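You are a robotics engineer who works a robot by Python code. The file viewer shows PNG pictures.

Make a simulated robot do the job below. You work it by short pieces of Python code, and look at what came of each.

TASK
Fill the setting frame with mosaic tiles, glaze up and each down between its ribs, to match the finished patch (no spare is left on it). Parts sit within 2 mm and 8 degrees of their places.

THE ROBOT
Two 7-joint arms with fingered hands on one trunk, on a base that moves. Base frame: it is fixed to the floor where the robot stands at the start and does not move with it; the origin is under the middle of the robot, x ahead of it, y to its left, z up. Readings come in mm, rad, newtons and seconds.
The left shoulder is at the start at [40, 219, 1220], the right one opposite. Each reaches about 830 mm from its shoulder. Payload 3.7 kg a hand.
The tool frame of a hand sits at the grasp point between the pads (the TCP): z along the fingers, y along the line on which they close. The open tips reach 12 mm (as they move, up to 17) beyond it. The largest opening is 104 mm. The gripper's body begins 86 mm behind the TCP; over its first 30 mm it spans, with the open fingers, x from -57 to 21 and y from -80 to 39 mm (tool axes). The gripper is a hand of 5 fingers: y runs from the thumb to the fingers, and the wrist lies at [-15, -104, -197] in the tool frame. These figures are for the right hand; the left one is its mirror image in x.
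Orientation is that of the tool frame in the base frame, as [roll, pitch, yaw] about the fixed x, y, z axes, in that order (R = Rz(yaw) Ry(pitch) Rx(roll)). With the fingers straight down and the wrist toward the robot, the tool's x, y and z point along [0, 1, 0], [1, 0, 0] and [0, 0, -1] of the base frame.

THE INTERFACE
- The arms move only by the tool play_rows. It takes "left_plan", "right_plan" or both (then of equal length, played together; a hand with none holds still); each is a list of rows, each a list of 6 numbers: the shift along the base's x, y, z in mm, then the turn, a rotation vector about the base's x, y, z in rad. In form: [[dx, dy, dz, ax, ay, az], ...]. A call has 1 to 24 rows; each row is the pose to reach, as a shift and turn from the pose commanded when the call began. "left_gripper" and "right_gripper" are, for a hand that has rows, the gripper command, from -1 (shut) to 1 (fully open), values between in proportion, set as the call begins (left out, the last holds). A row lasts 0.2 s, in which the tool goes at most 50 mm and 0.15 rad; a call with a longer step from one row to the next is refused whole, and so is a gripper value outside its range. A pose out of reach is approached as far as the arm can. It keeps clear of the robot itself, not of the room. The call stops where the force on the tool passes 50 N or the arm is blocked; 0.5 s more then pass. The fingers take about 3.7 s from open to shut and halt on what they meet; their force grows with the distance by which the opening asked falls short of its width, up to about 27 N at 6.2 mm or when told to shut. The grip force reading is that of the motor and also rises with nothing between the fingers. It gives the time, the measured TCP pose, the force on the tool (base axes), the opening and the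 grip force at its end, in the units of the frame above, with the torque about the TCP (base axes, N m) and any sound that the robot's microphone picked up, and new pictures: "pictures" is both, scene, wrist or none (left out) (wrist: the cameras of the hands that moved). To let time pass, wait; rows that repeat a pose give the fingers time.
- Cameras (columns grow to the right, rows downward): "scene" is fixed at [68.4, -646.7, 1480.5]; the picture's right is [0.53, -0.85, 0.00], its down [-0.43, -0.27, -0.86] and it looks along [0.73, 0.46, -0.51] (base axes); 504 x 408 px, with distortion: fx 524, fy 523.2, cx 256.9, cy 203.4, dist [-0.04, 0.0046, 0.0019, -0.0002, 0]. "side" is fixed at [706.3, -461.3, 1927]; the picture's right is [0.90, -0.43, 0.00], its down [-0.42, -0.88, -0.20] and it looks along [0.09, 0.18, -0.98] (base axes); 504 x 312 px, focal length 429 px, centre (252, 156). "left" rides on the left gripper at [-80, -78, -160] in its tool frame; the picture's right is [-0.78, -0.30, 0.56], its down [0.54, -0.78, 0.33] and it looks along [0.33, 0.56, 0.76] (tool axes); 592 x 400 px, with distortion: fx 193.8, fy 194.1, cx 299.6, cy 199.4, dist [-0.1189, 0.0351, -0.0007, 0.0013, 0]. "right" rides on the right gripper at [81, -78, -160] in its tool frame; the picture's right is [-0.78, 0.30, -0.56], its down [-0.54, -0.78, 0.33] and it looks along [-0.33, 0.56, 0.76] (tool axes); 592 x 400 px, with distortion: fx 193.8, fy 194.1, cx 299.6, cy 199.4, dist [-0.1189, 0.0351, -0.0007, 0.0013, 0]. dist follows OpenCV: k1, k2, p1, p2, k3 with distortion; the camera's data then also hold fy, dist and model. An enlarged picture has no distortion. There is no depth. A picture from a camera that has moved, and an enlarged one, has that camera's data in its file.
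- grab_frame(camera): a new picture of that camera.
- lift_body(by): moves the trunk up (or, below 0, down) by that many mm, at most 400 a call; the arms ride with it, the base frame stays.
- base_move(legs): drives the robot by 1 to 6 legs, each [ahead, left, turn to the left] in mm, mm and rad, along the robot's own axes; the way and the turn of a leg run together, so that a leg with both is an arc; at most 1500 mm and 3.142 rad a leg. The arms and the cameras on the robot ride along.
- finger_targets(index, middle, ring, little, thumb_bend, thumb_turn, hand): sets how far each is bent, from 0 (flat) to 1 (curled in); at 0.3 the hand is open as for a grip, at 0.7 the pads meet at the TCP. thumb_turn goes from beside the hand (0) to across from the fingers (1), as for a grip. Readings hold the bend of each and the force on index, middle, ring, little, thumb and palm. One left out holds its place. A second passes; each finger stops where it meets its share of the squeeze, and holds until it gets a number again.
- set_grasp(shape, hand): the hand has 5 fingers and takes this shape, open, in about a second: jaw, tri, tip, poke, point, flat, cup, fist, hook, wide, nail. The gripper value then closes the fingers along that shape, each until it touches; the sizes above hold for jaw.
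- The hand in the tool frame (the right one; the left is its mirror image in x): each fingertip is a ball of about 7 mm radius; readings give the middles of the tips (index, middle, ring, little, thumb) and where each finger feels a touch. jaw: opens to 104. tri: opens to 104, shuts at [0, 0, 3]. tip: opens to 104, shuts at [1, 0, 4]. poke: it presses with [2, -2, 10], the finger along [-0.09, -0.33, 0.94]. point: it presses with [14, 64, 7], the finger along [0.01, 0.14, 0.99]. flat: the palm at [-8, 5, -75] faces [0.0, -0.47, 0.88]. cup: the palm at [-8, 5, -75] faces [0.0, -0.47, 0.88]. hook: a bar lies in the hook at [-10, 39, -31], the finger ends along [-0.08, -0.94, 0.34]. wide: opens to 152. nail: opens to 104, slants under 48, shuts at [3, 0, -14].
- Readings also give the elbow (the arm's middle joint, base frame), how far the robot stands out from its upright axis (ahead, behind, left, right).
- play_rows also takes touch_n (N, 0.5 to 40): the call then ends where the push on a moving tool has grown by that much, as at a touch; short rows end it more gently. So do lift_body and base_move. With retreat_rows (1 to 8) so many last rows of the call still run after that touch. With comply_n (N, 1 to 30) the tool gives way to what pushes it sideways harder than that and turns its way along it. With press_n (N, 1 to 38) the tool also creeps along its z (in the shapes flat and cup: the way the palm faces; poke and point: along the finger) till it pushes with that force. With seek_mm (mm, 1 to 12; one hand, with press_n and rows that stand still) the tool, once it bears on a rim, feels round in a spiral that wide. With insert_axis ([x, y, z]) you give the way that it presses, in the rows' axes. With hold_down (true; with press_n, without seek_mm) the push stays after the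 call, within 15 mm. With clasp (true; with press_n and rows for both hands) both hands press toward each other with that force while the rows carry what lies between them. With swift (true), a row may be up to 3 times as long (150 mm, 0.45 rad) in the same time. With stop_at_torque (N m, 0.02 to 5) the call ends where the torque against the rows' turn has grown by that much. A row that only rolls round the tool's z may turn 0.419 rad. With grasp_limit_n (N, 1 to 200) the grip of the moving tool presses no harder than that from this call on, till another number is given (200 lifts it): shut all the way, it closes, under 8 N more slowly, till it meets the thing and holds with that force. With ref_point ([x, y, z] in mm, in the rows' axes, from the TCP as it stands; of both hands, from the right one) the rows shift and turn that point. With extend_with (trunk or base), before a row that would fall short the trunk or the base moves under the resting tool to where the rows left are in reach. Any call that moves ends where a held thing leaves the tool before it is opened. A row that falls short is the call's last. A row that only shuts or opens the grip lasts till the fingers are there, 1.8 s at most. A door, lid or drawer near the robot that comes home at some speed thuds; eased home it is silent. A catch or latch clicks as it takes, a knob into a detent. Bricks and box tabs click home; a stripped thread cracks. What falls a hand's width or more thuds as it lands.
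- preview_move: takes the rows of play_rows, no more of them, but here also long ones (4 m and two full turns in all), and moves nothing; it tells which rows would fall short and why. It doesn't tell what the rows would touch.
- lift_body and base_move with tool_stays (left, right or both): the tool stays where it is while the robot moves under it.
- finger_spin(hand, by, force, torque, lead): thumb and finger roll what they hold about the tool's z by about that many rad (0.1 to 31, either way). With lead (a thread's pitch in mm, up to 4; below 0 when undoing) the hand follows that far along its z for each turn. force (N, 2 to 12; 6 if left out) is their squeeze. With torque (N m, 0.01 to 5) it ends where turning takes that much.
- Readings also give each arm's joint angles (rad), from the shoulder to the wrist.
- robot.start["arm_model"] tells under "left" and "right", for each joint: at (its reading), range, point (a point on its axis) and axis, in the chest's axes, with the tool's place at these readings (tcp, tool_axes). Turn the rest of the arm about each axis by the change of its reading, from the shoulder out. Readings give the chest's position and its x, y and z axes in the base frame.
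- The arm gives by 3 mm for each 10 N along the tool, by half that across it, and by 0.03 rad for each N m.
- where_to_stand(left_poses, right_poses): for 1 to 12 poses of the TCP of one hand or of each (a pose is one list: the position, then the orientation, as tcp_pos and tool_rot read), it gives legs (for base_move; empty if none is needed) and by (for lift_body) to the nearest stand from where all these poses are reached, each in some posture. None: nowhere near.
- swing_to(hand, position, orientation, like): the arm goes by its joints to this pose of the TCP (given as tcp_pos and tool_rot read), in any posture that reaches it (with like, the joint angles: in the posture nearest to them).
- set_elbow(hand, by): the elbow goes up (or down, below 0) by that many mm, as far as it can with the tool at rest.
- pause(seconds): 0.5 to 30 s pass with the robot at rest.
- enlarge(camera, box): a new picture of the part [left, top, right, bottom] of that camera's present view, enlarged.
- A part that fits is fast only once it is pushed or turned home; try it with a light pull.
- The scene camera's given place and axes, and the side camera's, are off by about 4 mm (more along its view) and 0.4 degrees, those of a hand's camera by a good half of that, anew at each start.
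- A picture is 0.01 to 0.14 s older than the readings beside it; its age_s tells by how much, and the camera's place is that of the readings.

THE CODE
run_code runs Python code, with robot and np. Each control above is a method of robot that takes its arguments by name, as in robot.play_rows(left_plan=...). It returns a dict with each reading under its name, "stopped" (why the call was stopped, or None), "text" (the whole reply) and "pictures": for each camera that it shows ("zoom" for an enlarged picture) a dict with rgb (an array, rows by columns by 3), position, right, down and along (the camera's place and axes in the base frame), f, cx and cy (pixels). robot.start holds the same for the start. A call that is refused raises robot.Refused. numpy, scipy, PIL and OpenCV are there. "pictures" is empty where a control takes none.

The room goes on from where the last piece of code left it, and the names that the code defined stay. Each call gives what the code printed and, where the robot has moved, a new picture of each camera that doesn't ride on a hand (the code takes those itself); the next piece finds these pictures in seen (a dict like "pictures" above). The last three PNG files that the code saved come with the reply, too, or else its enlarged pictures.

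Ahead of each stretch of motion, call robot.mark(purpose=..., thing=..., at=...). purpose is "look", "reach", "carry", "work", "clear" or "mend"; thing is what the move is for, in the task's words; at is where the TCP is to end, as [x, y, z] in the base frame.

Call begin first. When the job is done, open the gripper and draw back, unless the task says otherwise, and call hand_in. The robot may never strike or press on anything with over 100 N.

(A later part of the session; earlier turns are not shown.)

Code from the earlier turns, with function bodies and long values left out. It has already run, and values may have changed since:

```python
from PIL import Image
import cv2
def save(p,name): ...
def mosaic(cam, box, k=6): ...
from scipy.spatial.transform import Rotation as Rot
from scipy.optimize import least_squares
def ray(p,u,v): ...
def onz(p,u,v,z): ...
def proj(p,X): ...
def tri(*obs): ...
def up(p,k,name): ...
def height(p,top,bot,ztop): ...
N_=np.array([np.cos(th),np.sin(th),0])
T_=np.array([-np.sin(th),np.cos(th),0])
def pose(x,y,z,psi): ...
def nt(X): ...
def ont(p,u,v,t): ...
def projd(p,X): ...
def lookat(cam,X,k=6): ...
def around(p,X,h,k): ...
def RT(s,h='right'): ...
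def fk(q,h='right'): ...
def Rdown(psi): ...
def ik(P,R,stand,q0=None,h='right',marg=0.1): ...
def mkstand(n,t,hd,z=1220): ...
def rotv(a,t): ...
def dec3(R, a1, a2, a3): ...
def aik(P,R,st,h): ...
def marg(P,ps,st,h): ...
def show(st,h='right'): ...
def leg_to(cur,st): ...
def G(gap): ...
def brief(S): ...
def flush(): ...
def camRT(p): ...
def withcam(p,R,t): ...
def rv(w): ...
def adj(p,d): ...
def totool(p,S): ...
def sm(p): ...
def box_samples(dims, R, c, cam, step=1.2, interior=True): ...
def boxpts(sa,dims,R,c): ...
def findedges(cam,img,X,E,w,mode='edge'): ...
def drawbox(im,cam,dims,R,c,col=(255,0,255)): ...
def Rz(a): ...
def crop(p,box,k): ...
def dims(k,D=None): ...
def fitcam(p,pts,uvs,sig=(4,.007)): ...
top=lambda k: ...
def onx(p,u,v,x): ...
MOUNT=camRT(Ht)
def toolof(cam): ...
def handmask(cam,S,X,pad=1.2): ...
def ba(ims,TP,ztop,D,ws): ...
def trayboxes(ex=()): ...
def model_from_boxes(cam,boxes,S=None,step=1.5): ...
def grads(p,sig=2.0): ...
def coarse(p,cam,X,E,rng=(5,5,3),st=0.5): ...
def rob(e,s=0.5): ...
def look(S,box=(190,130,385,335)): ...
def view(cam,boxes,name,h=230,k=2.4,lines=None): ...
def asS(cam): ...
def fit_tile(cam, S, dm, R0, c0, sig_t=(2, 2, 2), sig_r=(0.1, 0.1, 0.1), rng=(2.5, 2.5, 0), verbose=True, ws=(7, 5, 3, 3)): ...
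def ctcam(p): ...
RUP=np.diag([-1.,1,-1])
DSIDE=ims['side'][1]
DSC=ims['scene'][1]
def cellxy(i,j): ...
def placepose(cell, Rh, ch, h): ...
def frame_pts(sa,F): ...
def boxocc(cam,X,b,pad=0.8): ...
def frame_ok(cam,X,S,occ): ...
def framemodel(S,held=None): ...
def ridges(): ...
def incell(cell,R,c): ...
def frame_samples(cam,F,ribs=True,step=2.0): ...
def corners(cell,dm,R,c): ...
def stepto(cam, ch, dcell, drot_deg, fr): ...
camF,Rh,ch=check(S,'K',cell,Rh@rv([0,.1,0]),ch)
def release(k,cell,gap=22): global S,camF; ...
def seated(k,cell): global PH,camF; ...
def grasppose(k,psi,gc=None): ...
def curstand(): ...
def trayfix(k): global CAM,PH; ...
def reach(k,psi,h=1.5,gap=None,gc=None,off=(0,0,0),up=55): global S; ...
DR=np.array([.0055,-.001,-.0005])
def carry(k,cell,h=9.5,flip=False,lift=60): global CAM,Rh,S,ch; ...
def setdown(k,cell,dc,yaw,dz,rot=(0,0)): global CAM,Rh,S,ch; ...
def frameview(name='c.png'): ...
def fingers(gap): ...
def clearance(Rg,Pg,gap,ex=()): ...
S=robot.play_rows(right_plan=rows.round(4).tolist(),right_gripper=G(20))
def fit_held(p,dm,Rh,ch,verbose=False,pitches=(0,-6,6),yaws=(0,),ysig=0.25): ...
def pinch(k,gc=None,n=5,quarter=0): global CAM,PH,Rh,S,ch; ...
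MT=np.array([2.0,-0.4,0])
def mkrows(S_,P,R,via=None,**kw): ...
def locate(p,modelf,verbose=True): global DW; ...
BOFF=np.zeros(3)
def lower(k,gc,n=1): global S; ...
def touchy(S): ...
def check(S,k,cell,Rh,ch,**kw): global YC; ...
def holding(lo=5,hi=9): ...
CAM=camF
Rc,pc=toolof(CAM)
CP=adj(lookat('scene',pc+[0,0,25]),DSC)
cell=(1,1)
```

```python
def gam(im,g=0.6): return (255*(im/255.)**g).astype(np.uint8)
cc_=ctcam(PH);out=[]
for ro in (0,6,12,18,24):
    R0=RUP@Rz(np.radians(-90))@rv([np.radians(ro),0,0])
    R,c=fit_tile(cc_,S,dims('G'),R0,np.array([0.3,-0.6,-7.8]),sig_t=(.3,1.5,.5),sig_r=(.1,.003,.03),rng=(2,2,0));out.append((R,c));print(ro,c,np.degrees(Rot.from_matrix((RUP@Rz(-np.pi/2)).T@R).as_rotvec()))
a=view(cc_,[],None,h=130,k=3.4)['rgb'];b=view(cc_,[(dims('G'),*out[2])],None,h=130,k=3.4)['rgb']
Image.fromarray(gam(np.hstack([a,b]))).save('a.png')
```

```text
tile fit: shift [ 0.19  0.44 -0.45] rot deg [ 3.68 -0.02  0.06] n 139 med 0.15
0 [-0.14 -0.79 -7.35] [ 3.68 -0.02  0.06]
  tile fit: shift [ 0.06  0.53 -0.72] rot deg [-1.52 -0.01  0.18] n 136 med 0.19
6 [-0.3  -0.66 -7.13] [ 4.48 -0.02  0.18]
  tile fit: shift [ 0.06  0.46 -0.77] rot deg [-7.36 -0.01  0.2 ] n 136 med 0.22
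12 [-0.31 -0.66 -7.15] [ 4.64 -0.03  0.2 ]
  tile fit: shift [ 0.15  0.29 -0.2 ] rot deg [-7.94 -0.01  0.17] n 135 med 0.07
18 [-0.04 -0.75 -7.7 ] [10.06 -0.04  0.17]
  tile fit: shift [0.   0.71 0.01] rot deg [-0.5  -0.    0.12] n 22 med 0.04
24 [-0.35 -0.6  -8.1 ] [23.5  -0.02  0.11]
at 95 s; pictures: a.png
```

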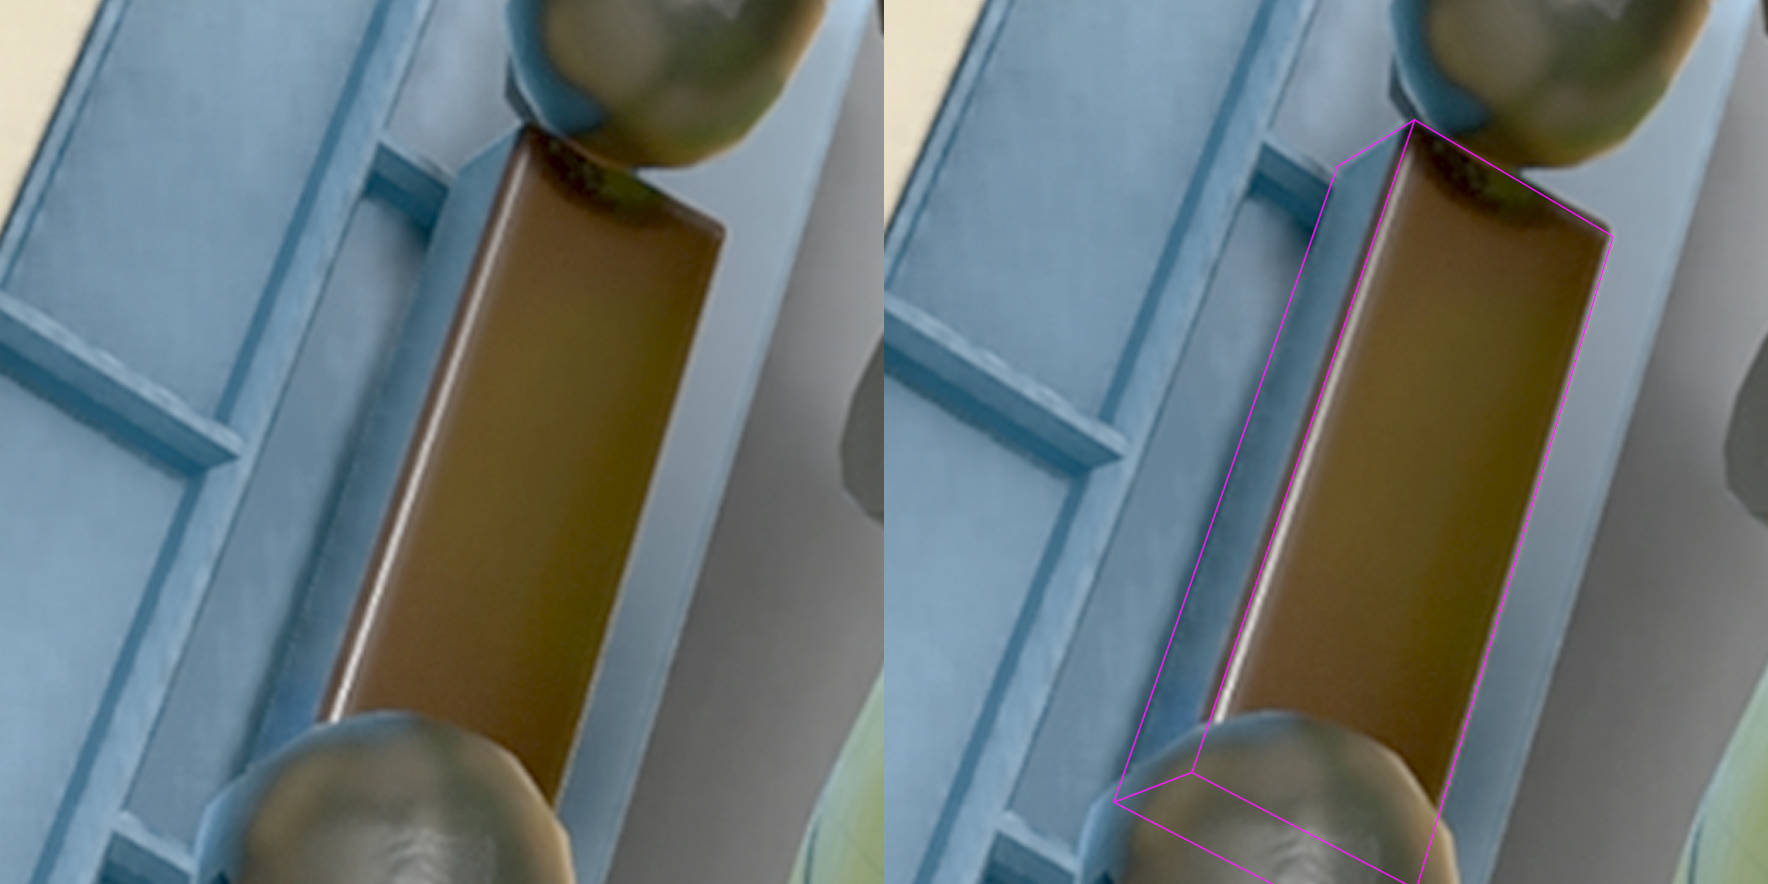

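```python
Rh,ch=out[3];Rc,pc=toolof(CAM);d,r=incell(cell,Rc@Rh,pc+Rc@ch);print(d,r)
fr=[(0.6,-.05),(1,-.3),(1,-.62),(1,-.86),(1,-1)];dz=d[2]-1.0
S=robot.play_rows(right_plan=stepto(CAM,ch,-d[:2]-[0,0.15],[-6,0,-r[2]],[(a,b*dz) for a,b in fr]));brief(S)
PH=look(S,(150,130,400,335));Rh,ch=fit_tile(ctcam(PH),S,dims('G'),Rh,ch,sig_t=(.3,1.5,.5),sig_r=(.1,.003,.03),rng=None,ws=(3,3))
CAM=locate(PH,framemodel(S,(dims('G'),Rh,ch)));Rc,pc=toolof(CAM);print(incell(cell,Rc@Rh,pc+Rc@ch));print(corners(cell,dims('G'),Rc@Rh,pc+Rc@ch))
Image.fromarray(gam(np.hstack([view(CAM,[],None,h=150,k=3)['rgb'],view(CAM,[(dims('G'),Rc@Rh,pc+Rc@ch)],None,h=150,k=3,lines=ridges())['rgb']]))).save('a.png')
```

```text
[-0.46  1.1   8.17] [9.95 0.46 0.98]
t 97.0 stop None tcp [ 807.1 -418.   841.5] tilt [-5.65 -1.65] psi 105.96 F [0.0, 0.1, -0.7] gap 28.6 grip 5.3
  ff [5.4, 0.0, 0.0, 0.1, 5.5, 0.0] idx [1.4, 20.5, -12.5] th [1.7, -24.0, -14.5] q [-0.845, 0.579, 1.166, 1.527, 1.59, -1.84, -1.744] elb [ 467. -589. 1044.] chest [349.7, -120.2, 1220.0]
  | right_touch: [[-2.1, 16.8, -8.3], -, -, -, [-2.2, -17.9, -7.2]]
  | right joints allow a turn about the tool's z of: [6.283, -1.745]
  tile fit: shift [ 0.13 -0.16  0.39] rot deg [-1.49 -0.01  0.14] n 145 med 0.3
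located [ 805.45 -416.46  839.25] minus reading [-1.65  1.54 -2.25] rot(mrad) [ 5.89 -1.36  1.4 ] n 193 med 0.35 score 8.2 tilt [-5.65 -1.94]
(array([-2.02, -1.86, -0.64]), array([ 2.58, -0.35,  0.38]))
[[-1.96 -1.79 -1.01]
 [-2.04 -1.8  -0.47]
 [-1.96 -1.57 -0.8 ]
 [-2.04 -1.58 -0.26]]
at 97 s; pictures: scene, side, a.png
```

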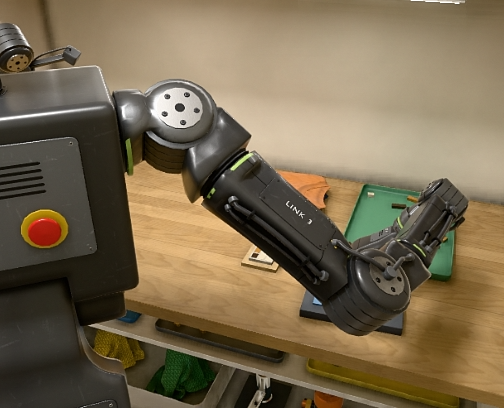

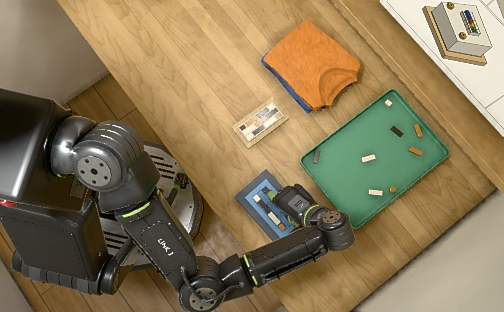

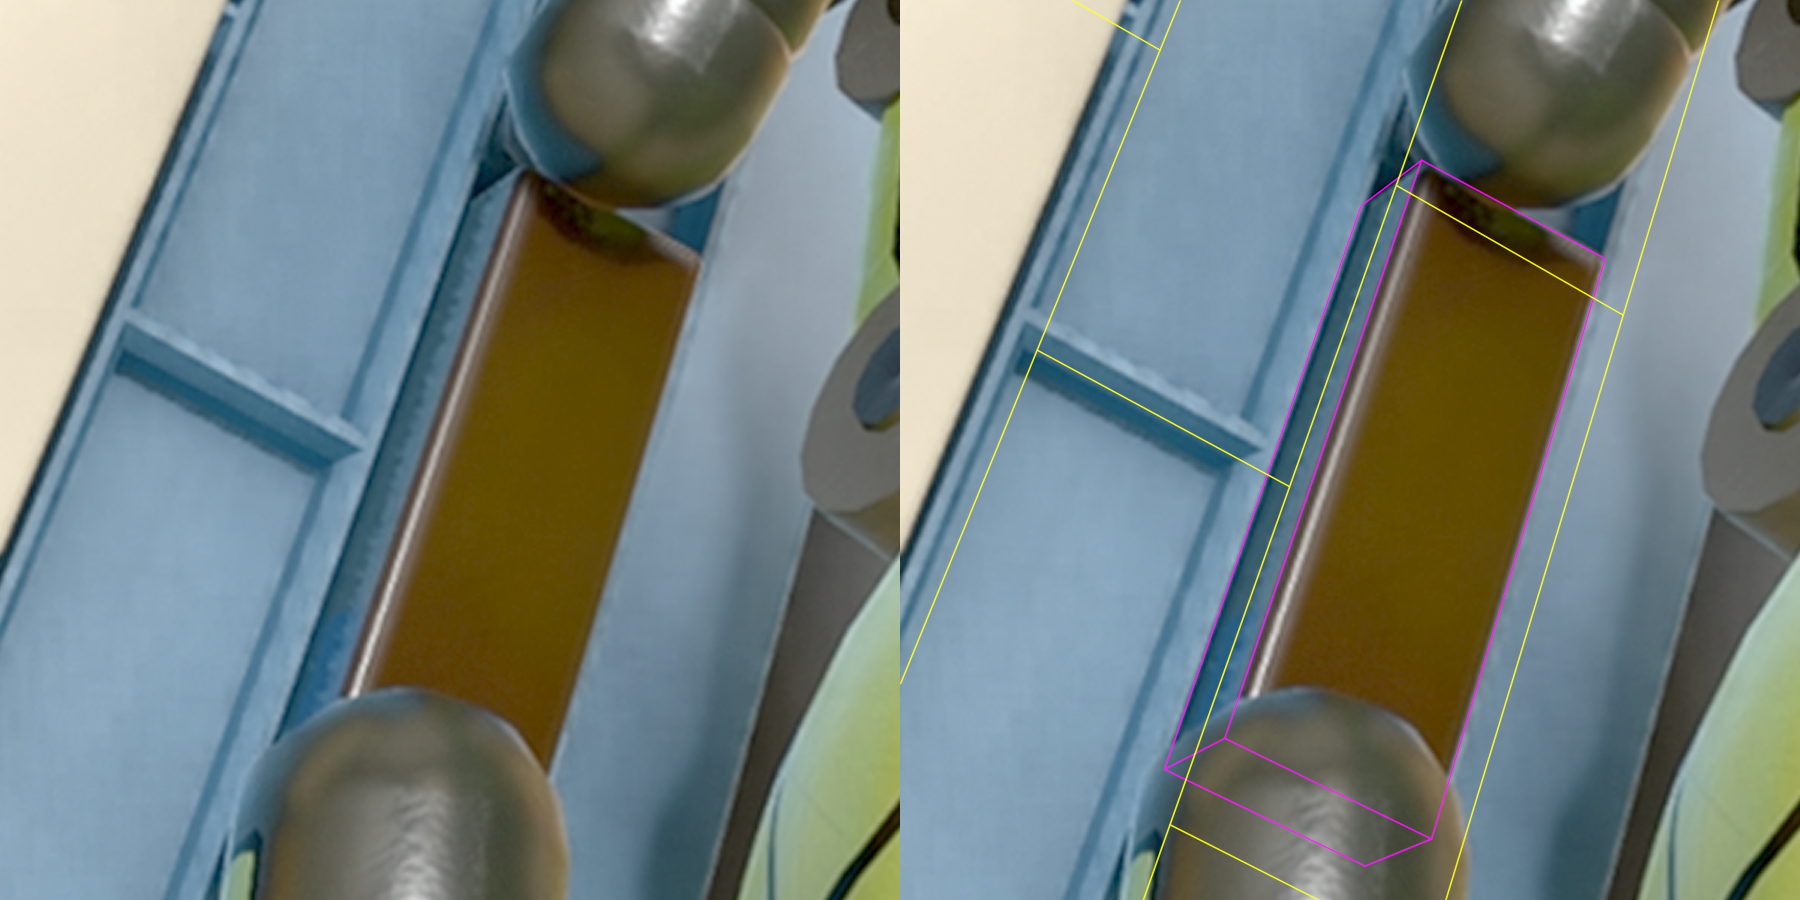

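```python
def locate(p,modelf,verbose=True,rng=(5,5,2)):
    S=p['S'];Rt,pt=RT(S);w0=Rt@DR;arm=Rt@MOUNT[1];DW=np.array([-0.8,-0.2,0.1])+BOFF-Rt@MT
    d0=np.r_[DW+np.cross(w0,arm),w0];cam=adj(p,d0);X,E,W=modelf(cam);res=[]
    starts=[np.zeros(3)]
    for dz in np.arange(-rng[2],rng[2]+.1,1.0):
        dd,sc=coarse(p,adj(p,d0+[0,0,dz,0,0,0]),X,E,rng=(rng[0],rng[1],0));starts.append(dd+[0,0,dz])
    starts+=[np.array([a,b,0.]) for a in (-1,1) for b in (-1,1)]
    for dd in starts:
        d=d0.copy();d[:3]+=dd
        for w in (6,4,3):
            cam=adj(p,d);uv,n,ok=findedges(cam,sm(p),X,E,w);Xo,uv,n=X[ok],uv[ok],n[ok]*W[ok,None]
            f=lambda x:np.r_[rob(((proj(adj(p,x),Xo)-uv)*n).sum(1),0.5 if w<6 else 1.5),((x-d0)[:3]-np.cross((x-d0)[3:],arm))/[1.3,1.3,0.6],(x-d0)[3:]/0.003]
            d=least_squares(f,d,x_scale='jac',max_nfev=20).x
        cam=adj(p,d);e=((proj(cam,Xo)-uv)*n).sum(1)/W[ok];res.append(((W[ok]*np.exp(-(e/0.6)**2)).sum()/W.sum(),d,len(Xo),np.median(np.abs(e))))
    res.sort(key=lambda a:-a[0]);sc,d,n,med=res[0];cam=adj(p,d);Rc,pc=toolof(cam)
    if verbose: print('located',pc,'minus reading',pc-pt,'rot(mrad)',Rt.T@d[3:]*1000,'n',n,'med',round(med,2),'scores',np.array([r[0] for r in res[:4]]),'tilt',np.degrees(Rc[:2,2]))
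    return cam
Rh,ch=out[3];CAM=locate(PH,framemodel(S,(dims('G'),Rh,ch)));Rc,pc=toolof(CAM);print(incell(cell,Rc@Rh,pc+Rc@ch));co=corners(cell,dims('G'),Rc@Rh,pc+Rc@ch);print(co)
view(CAM,[(dims('G'),Rc@Rh,pc+Rc@ch)],'b.png',h=150,k=3,lines=ridges())
if np.abs(co[:,:2]).max()<1.1 and co[:,2].max()<3:
    release('G',cell,gap=37);CAM=camF
```

```text
located [ 807.56 -417.16  839.78] minus reading [ 0.46  0.84 -1.72] rot(mrad) [-3.26 -2.6  -0.16] n 300 med 0.44 scores [0.5  0.4  0.39 0.39] tilt [-5.73 -1.42]
(array([-0.83,  0.16, -0.49]), array([4.15, 0.2 , 0.26]))
[[-0.82  0.37 -0.85]
 [-0.87  0.34  0.01]
 [-0.82  0.53 -0.97]
 [-0.87  0.5  -0.1 ]]
t 99.1 stop None tcp [ 806.9 -418.7  853.7] tilt [-5.97 -1.37] psi 105.96 F [0.5, 1.2, -0.7] gap 36.8 grip 0.0
  ff [0.0, 0.0, 0.1, 0.0, 0.0, 0.1] idx [1.7, 26.5, -13.5] th [0.9, -27.5, -14.8] q [-0.859, 0.583, 1.194, 1.546, 1.611, -1.862, -1.719] elb [ 470. -592. 1047.] chest [349.6, -120.2, 1220.0]
  | right joints allow a turn about the tool's z of: [6.283, -1.745]
located [ 807.3  -416.6   851.67] minus reading [ 0.4   2.1  -2.03] rot(mrad) [ 2.93 -1.99  0.77] n 334 med 0.28 scores [0.56 0.53 0.47 0.45] tilt [-5.84 -1.52]
  placed [ 0.19 -0.17  0.47] [-5.29  1.98  1.24]
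at 99 s; pictures: scene, side, b.png, a.png
```

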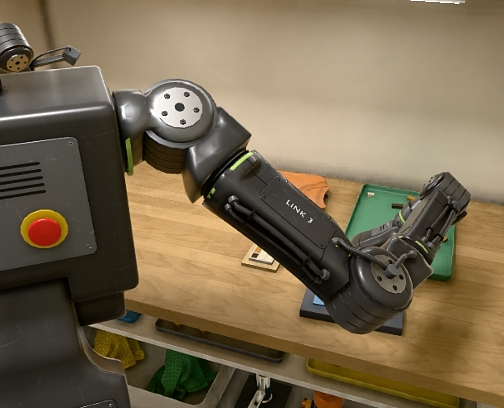

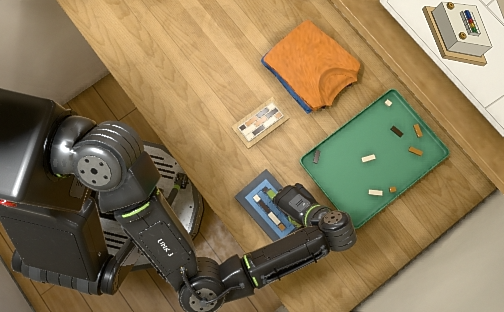

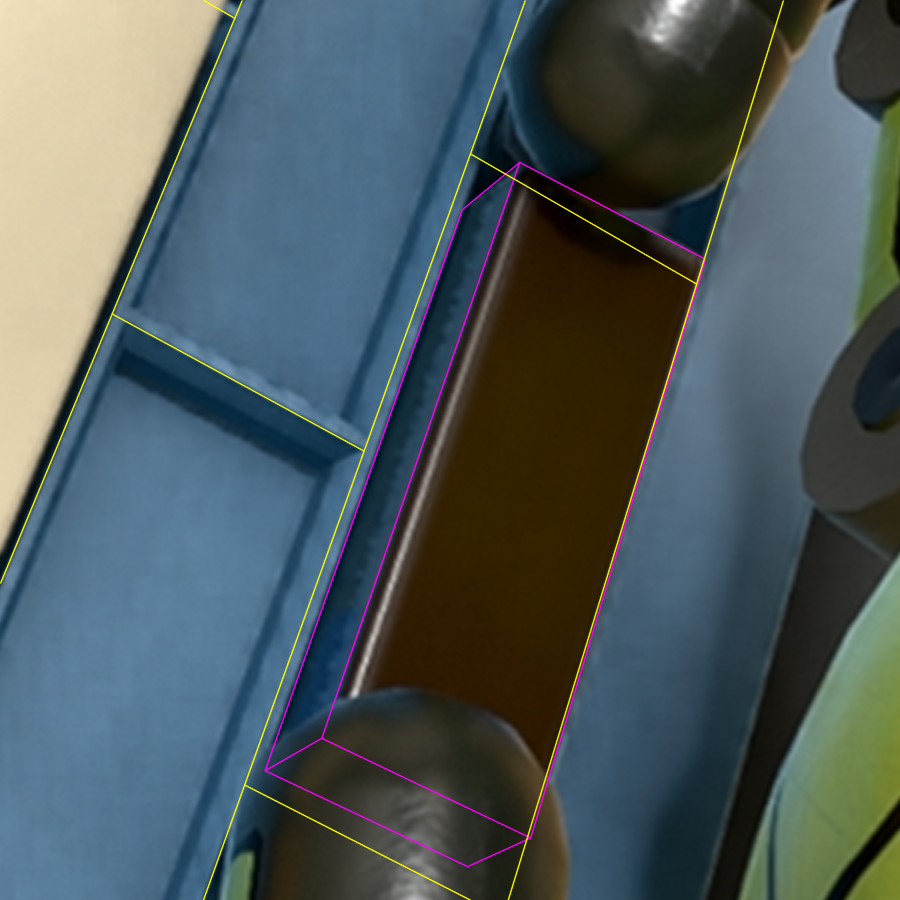

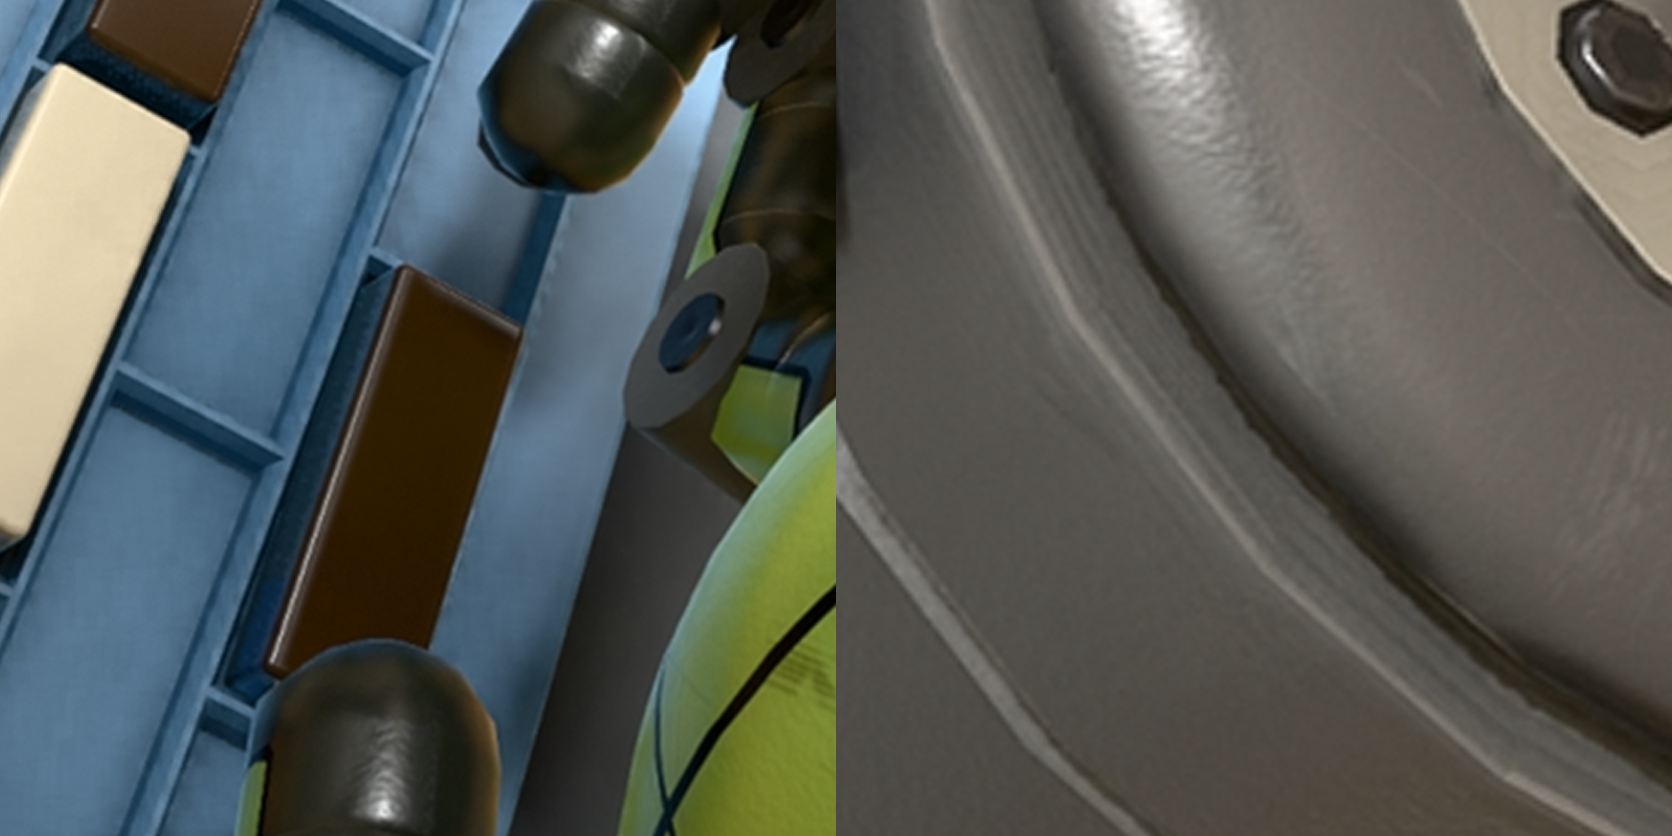

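```python
Sc=adj(mosaic('scene',[0,200,200,408],k=4),DSC);Sd=adj(mosaic('side',[0,80,230,312],k=4),DSIDE)
st=curstand();Rb=Rz(st[2]);ob=np.r_[st[:2],0]
for q in (Sc,Sd):
    for z,col in ((800,(255,0,255)),(950,(255,255,0))):
        P=np.array([[x,y,z] for x,y in [(100,150),(100,-150),(0,-150),(0,150),(0,-150),(-200,-150)]])@Rb.T+ob
        cv2.polylines(q['rgb'],[proj(q,P).round().astype(np.int32)],False,col,1)
h=min(Sc['rgb'].shape[0],Sd['rgb'].shape[0]);Image.fromarray(gam(np.hstack([Sc['rgb'][:h],Sd['rgb'][-h:]]),.7)).save('a.png')
def marglow(P,ps,st):
    r=aik(P,Rdown(ps),st,'right')
    if r is None: return -1
    q,mg,el=r;return np.where((el[:,2]<1130)&(q[:,2]>0)&(q[:,4]>0),mg,-1).max()
Dp=1104*N_-608*T_+[0,0,822];Ap=1098*N_-510*T_+[0,0,822];res=[]
for n in (340,360,380,400,420):
  for t in (-150,-170,-190,-210,-230,-250):
    for hd in (25,32,40,47):
        s_=mkstand(n,t,hd);Sh=np.r_[s_[:2],1220]+Rz(s_[2])@[37.4,-216.7,0]
        dist=[np.linalg.norm(P+Rdown(ps)@[-15,-104,-197]-Sh) for P,ps in [(Dp,-8),(Ap,23),(grasppose('C',22)[1],22),(grasppose('E',41)[1],41),(grasppose('E',20)[1],20),(grasppose('J',65)[1],65)]]
        mf=[marglow([*cellxy(*c),862],16,s_) for c in [(-1,1),(2.5,1),(-2,0),(0,0)]]
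        if max(np.delete(dist,3))<600: res.append((min(mf),n,t,hd,np.round(dist),np.array(mf)))
for r in sorted(res,key=lambda a:-a[0])[:14]: print(*r[1:])
```

```text
420 -150 32 [551. 531. 552. 627. 593. 554.] [0.23 0.38 0.16 0.25]
400 -170 40 [551. 530. 552. 627. 593. 554.] [0.2  0.33 0.14 0.19]
420 -150 25 [560. 541. 559. 631. 598. 557.] [0.2  0.41 0.13 0.25]
380 -190 40 [558. 538. 557. 629. 596. 555.] [0.19 0.32 0.13 0.21]
400 -170 32 [558. 539. 557. 629. 596. 554.] [0.18 0.39 0.12 0.24]
380 -190 47 [555. 534. 556. 631. 597. 558.] [0.19 0.29 0.12 0.2 ]
420 -170 32 [542. 522. 541. 614. 581. 541.] [0.17 0.34 0.11 0.21]
420 -150 40 [546. 524. 549. 627. 593. 556.] [0.18 0.33 0.11 0.2 ]
420 -150 47 [547. 522. 551. 631. 597. 562.] [0.16 0.31 0.1  0.18]
360 -210 47 [562. 542. 561. 633. 599. 558.] [0.17 0.28 0.09 0.19]
360 -210 40 [565. 548. 563. 632. 599. 556.] [0.15 0.32 0.09 0.2 ]
380 -190 32 [566. 548. 563. 632. 599. 556.] [0.15 0.35 0.08 0.19]
400 -190 40 [542. 522. 541. 615. 581. 541.] [0.15 0.28 0.08 0.19]
420 -170 25 [551. 533. 549. 619. 587. 545.] [0.14 0.34 0.08 0.19]
at 99 s; pictures: a.png
```

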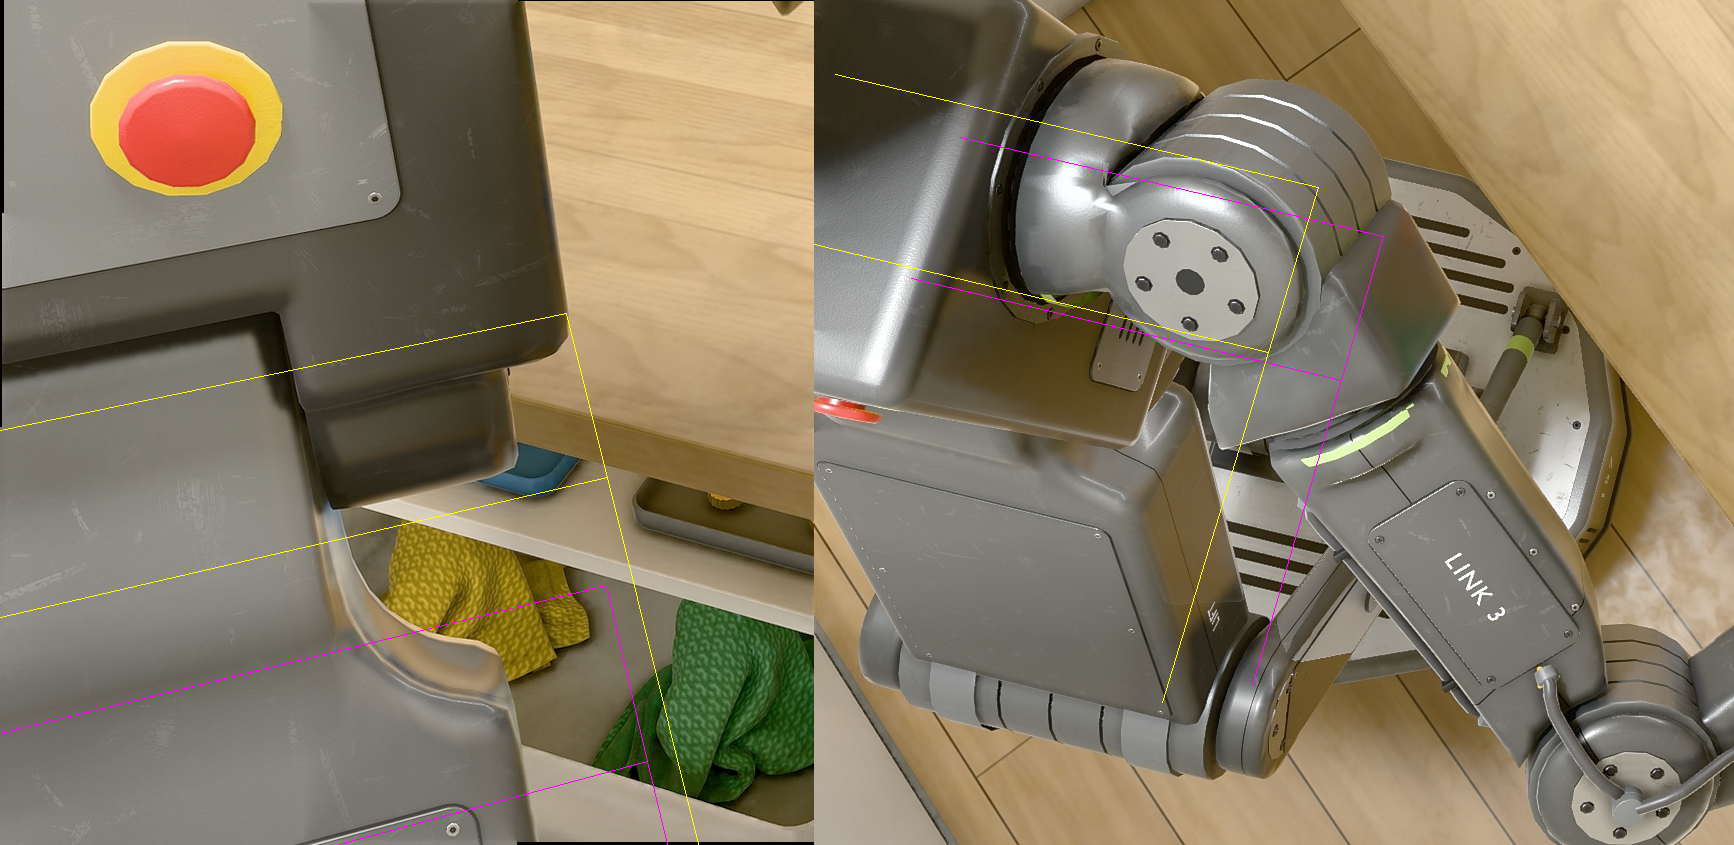

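```python
cur=np.array([349.6,-119.5,0.896]);st2=mkstand(385,-192,40);lg=leg_to(cur,(st2[0],st2[1],cur[2]));print(lg)
robot.mark(purpose='reach',thing='long cream tile',at=grasppose('J',72)[1].round().tolist())
S=robot.base_move(legs=[lg]);brief(S);print(S['robot x, y, heading'],nt(np.r_[S['robot x, y, heading'][:2],0]))
PH=look(S,(100,60,400,400));CAM=locate(PH,framemodel(S));q=crop(CAM,[0,0,PH['rgb'].shape[1],PH['rgb'].shape[0]],.55)
for a,b in ridges():
    w=(proj(q,np.array([a,b]))*16).round().astype(int);cv2.line(q['rgb'],tuple(w[0].tolist()),tuple(w[1].tolist()),(255,255,0),1,cv2.LINE_AA,4)
save(q,'b.png')
```

```text
[45.46903532390724, -47.32692573133043, 0.0]
t 100.7 stop None tcp [ 873.9 -413.1  852.8] tilt [-6.09 -1.37] psi 106.13 F [-0.2, -0.2, 0.4] gap 36.8 grip 0.0
  ff [0.1, 0.1, 0.1, 0.0, 0.0, 0.1] idx [1.7, 26.5, -13.5] th [0.9, -27.5, -14.8] q [-0.857, 0.583, 1.194, 1.546, 1.611, -1.862, -1.717] elb [ 534. -600. 1048.] chest [417.0, -112.9, 1219.5]
[412.9, -111.9, 0.899] [ 383.3  -189.97    0.  ]
located [ 875.83 -412.31  852.08] minus reading [ 1.93  0.79 -0.72] rot(mrad) [ 3.04 -3.23  0.89] n 621 med 0.56 scores [0.56 0.55 0.55 0.55] tilt [-5.86 -1.37]
at 101 s; pictures: scene, side, b.png
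```

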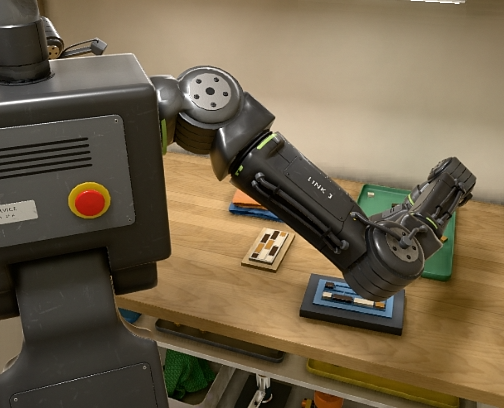

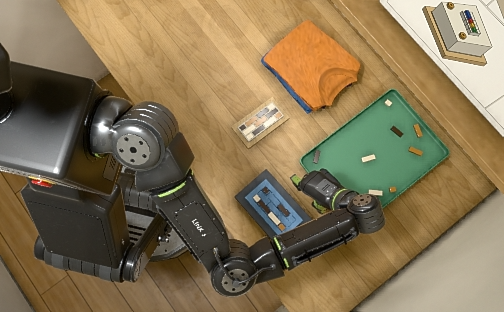

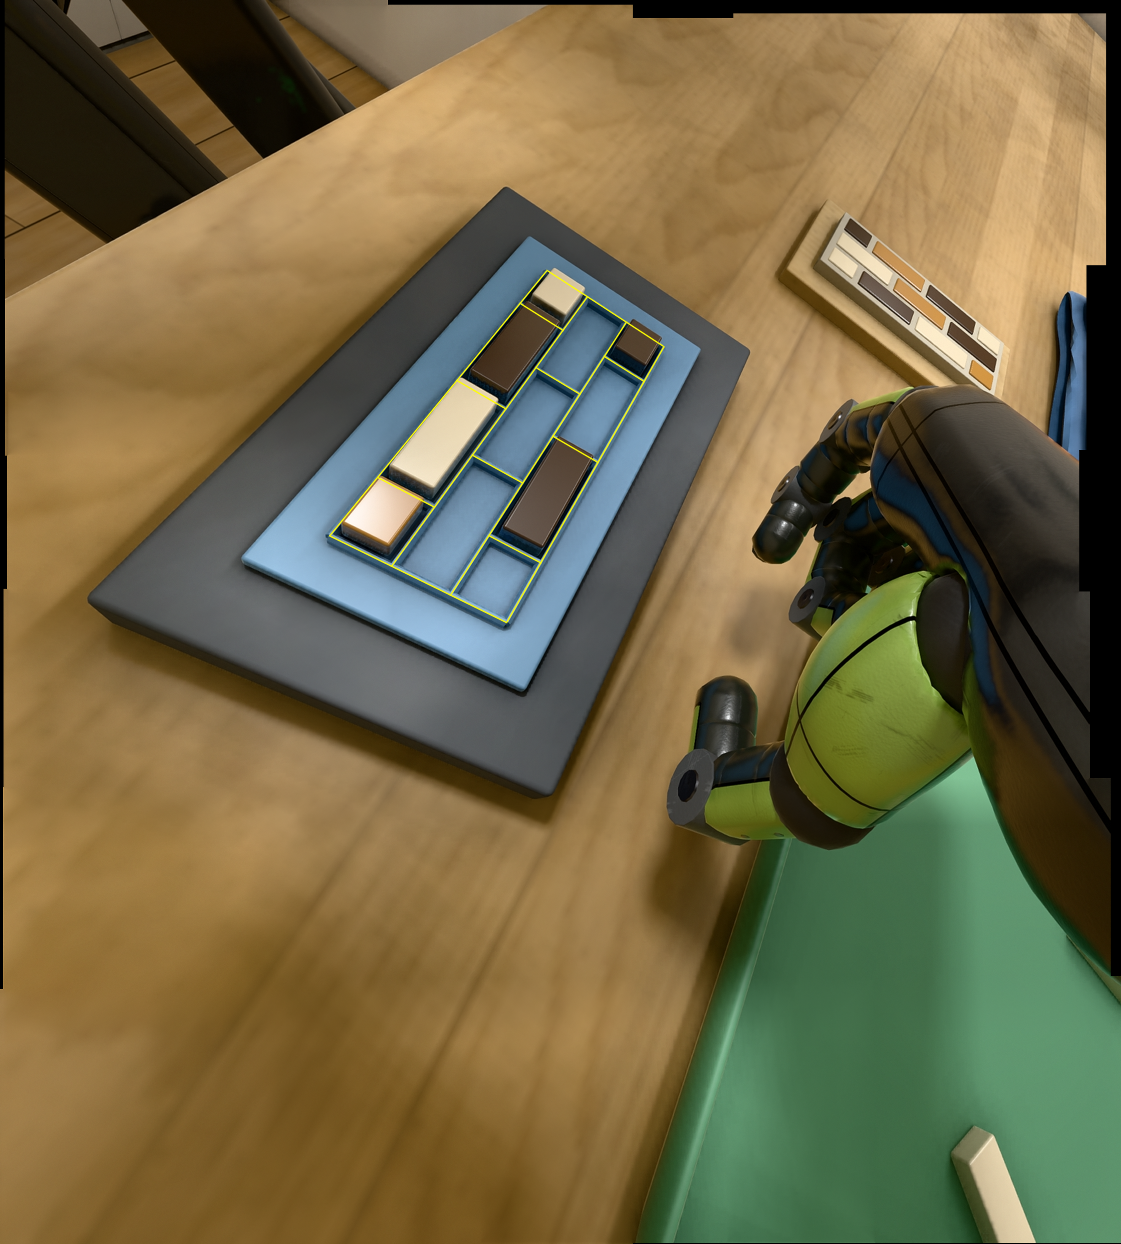

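```python
print(clearance(*grasppose('J',76,[1.0,0,-8.0]),19))
reach('J',76,h=1.2,gap=19,gc=[1.0,0,-8.0],up=55)
```

```text
{'J': 3.7}
t 102.9 stop None tcp [1067.5 -391.1  824.7] tilt [-0.09 -0.13] psi 76.1 F [-0.3, -0.2, 0.7] gap 19.4 grip 0.1
  ff [0.0, 0.0, 0.0, 0.0, 0.1, 0.0] idx [2.5, 17.0, -13.9] th [1.5, -16.9, -14.8] q [-0.452, 0.906, 0.969, 0.956, 1.508, -1.484, -1.529] elb [ 669. -575. 1052.] chest [416.0, -113.4, 1219.8]
  | right joints allow a turn about the tool's z of: [4.363, -0.524]
located [1068.65 -391.8   824.53] minus reading [ 1.15 -0.7  -0.17] rot(mrad) [ 4.29  2.86 -0.13] n 166 med 0.41 scores [0.58 0.55 0.54 0.54] tilt [-0.46 -0.45]
  tile centre in ct [-1.3  -0.07 -5.6 ]
at 103 s; pictures: scene, side, a.png
```

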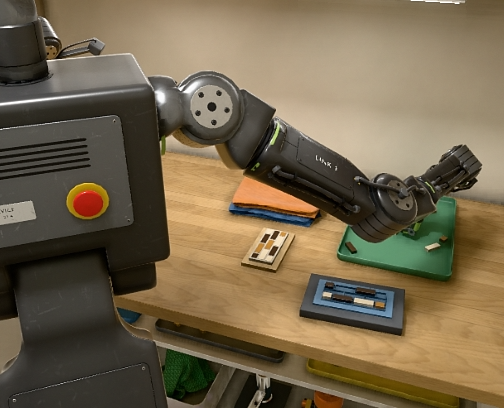

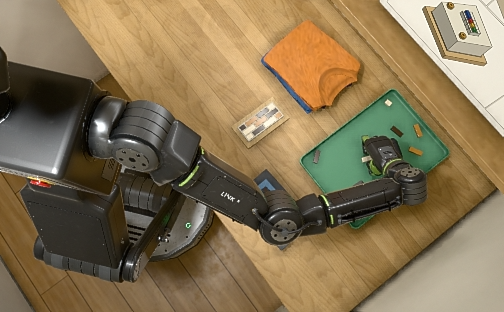

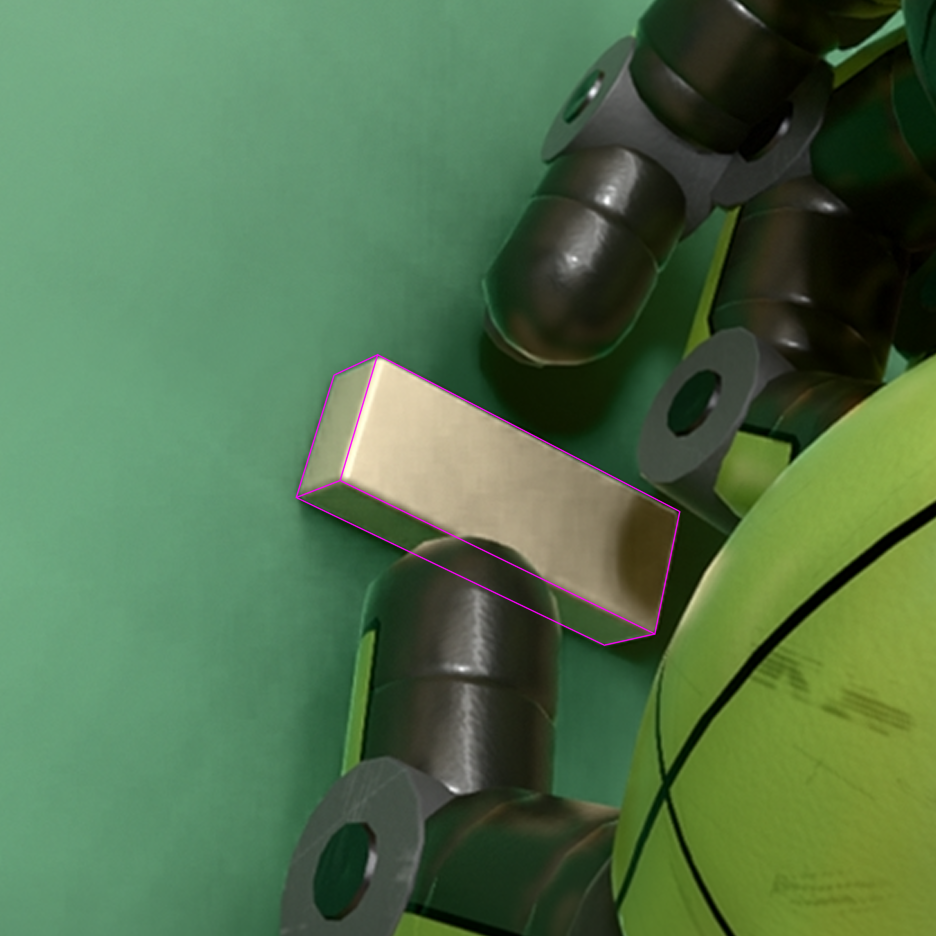

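```python
lower('J',[0.8,-0.8,-7.8]);YC=-2.0;pinch('J',[0.8,-1.0,-7.7])
cell=(-2,0);pc=toolof(CAM)[1];Rg,Pg=placepose(cell,RUP,ch,9.5)
rows=mkrows(asS(CAM),Pg,Rg,via=[pc+[0,0,60],Pg+[0,0,36]],vmax=34);print(robot.preview_move(right_plan=rows)['text'])
```

```text
t 103.6 stop None tcp [1070.  -389.6  821.2] tilt [ 0.05 -0.05] psi 76.1 F [-0.8, 1.1, -0.8] gap 19.4 grip 0.0
  ff [0.0, 0.0, 0.1, 0.0, 0.1, 0.0] idx [2.5, 17.0, -13.9] th [1.5, -16.9, -14.8] q [-0.436, 0.913, 0.956, 0.937, 1.506, -1.478, -1.541] elb [ 670. -575. 1050.] chest [416.2, -113.3, 1219.9]
  | right joints allow a turn about the tool's z of: [4.189, -0.524]
located [1071.38 -390.93  821.48] minus reading [ 1.38 -1.33  0.28] rot(mrad) [ 3.93 -2.06  0.48] n 167 med 0.47 scores [0.56 0.56 0.54 0.54] tilt [-0.07 -0.49]
  tile centre in ct [ 1.11 -1.59 -8.62]
t 105.0 stop None tcp [1069.9 -391.   822.2] tilt [ 0.05 -0.05] psi 76.1 F [1.1, -1.1, 1.5] gap 6.5 grip 5.3
  ff [4.1, 0.0, 0.0, 0.1, 4.1, 0.0] idx [4.5, 10.4, -13.1] th [2.8, -12.9, -14.4] q [-0.438, 0.915, 0.958, 0.934, 1.508, -1.48, -1.541] elb [ 672. -576. 1049.] chest [415.9, -113.2, 1219.9]
  | right_touch: [[-0.3, 5.1, -8.2], -, -, -, [0.4, -8.0, -8.2]]
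  | right joints allow a turn about the tool's z of: [4.189, -0.524]
  held: centre [ 2.36 -1.96 -8.54] rot [ 0.88 -0.57  3.35] score 0.81 [0.81, 0.81, 0.81, 0.81]
every row is in reach
right fingertips at the last pose, as now bent (base frame): [[789.0, -362.0, 863.0], [778.0, -378.0, 902.0], [779.0, -395.0, 909.0], [782.0, -405.0, 915.0], [767.0, -369.0, 864.0]]
at 105 s; pictures: scene, side, a.png
```

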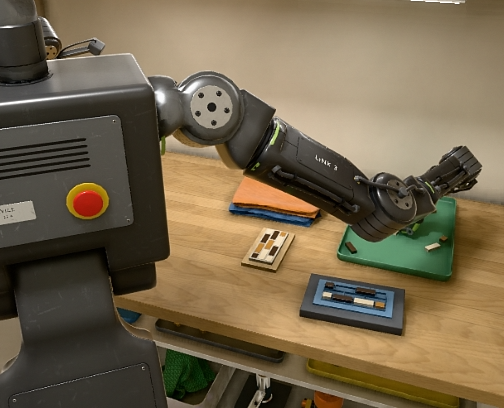

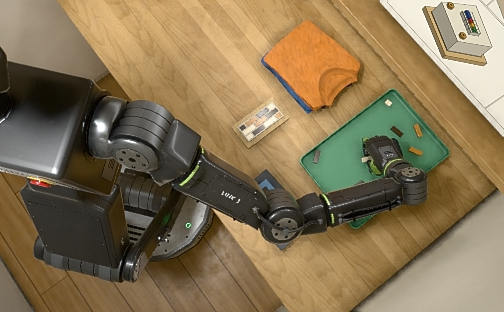

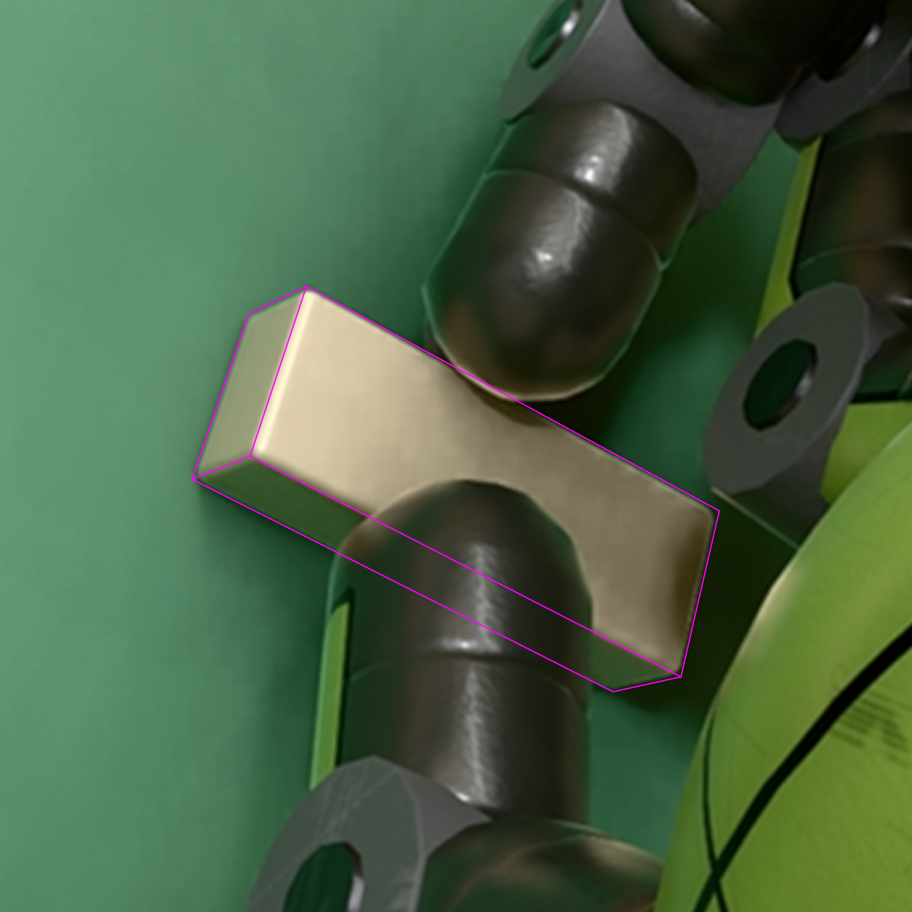

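```python
ch=np.array([2.1,-1.8,-8.0]);carry('J',cell,h=13)
```

```text
t 108.6 stop None tcp [ 779.8 -367.7  854.2] tilt [0.47 0.4 ] psi 12.44 F [-0.2, 0.2, -0.1] gap 6.5 grip 5.6
  ff [4.2, 0.1, 0.1, 0.0, 4.2, 0.1] idx [2.8, 10.3, -13.2] th [1.7, -13.4, -15.7] q [-1.157, -0.243, 1.066, 2.389, 1.009, -0.852, -0.237] elb [ 300. -468. 1085.] chest [413.0, -113.1, 1219.5]
  | right_touch: [[-0.8, 3.0, -8.0], -, -, -, [-1.7, -7.7, -8.6]]
  | right joints allow a turn about the tool's z of: [0.0, -3.665]
  YC -2.175
  held: centre [ 1.89 -2.14 -8.7 ] rot [ 0.52 -3.24  3.16] score 0.81 [0.81, 0.81, 0.81, 0.62]
located [ 780.03 -369.41  853.7 ] minus reading [ 0.23 -1.71 -0.5 ] rot(mrad) [ 6.51 -2.35  0.3 ] n 107 med 0.18 scores [0.69 0.69 0.69 0.69] tilt [0.21 0.31]
  in cell [-0.02 -0.53 14.48] [ 0.7  -3.01 -0.42]
[[ 0.16 -0.35 13.51]
 [ 0.25 -0.35 13.66]
 [ 0.11 -0.62 15.31]
 [ 0.2  -0.62 15.46]]
at 109 s; pictures: scene, side, a.png
```

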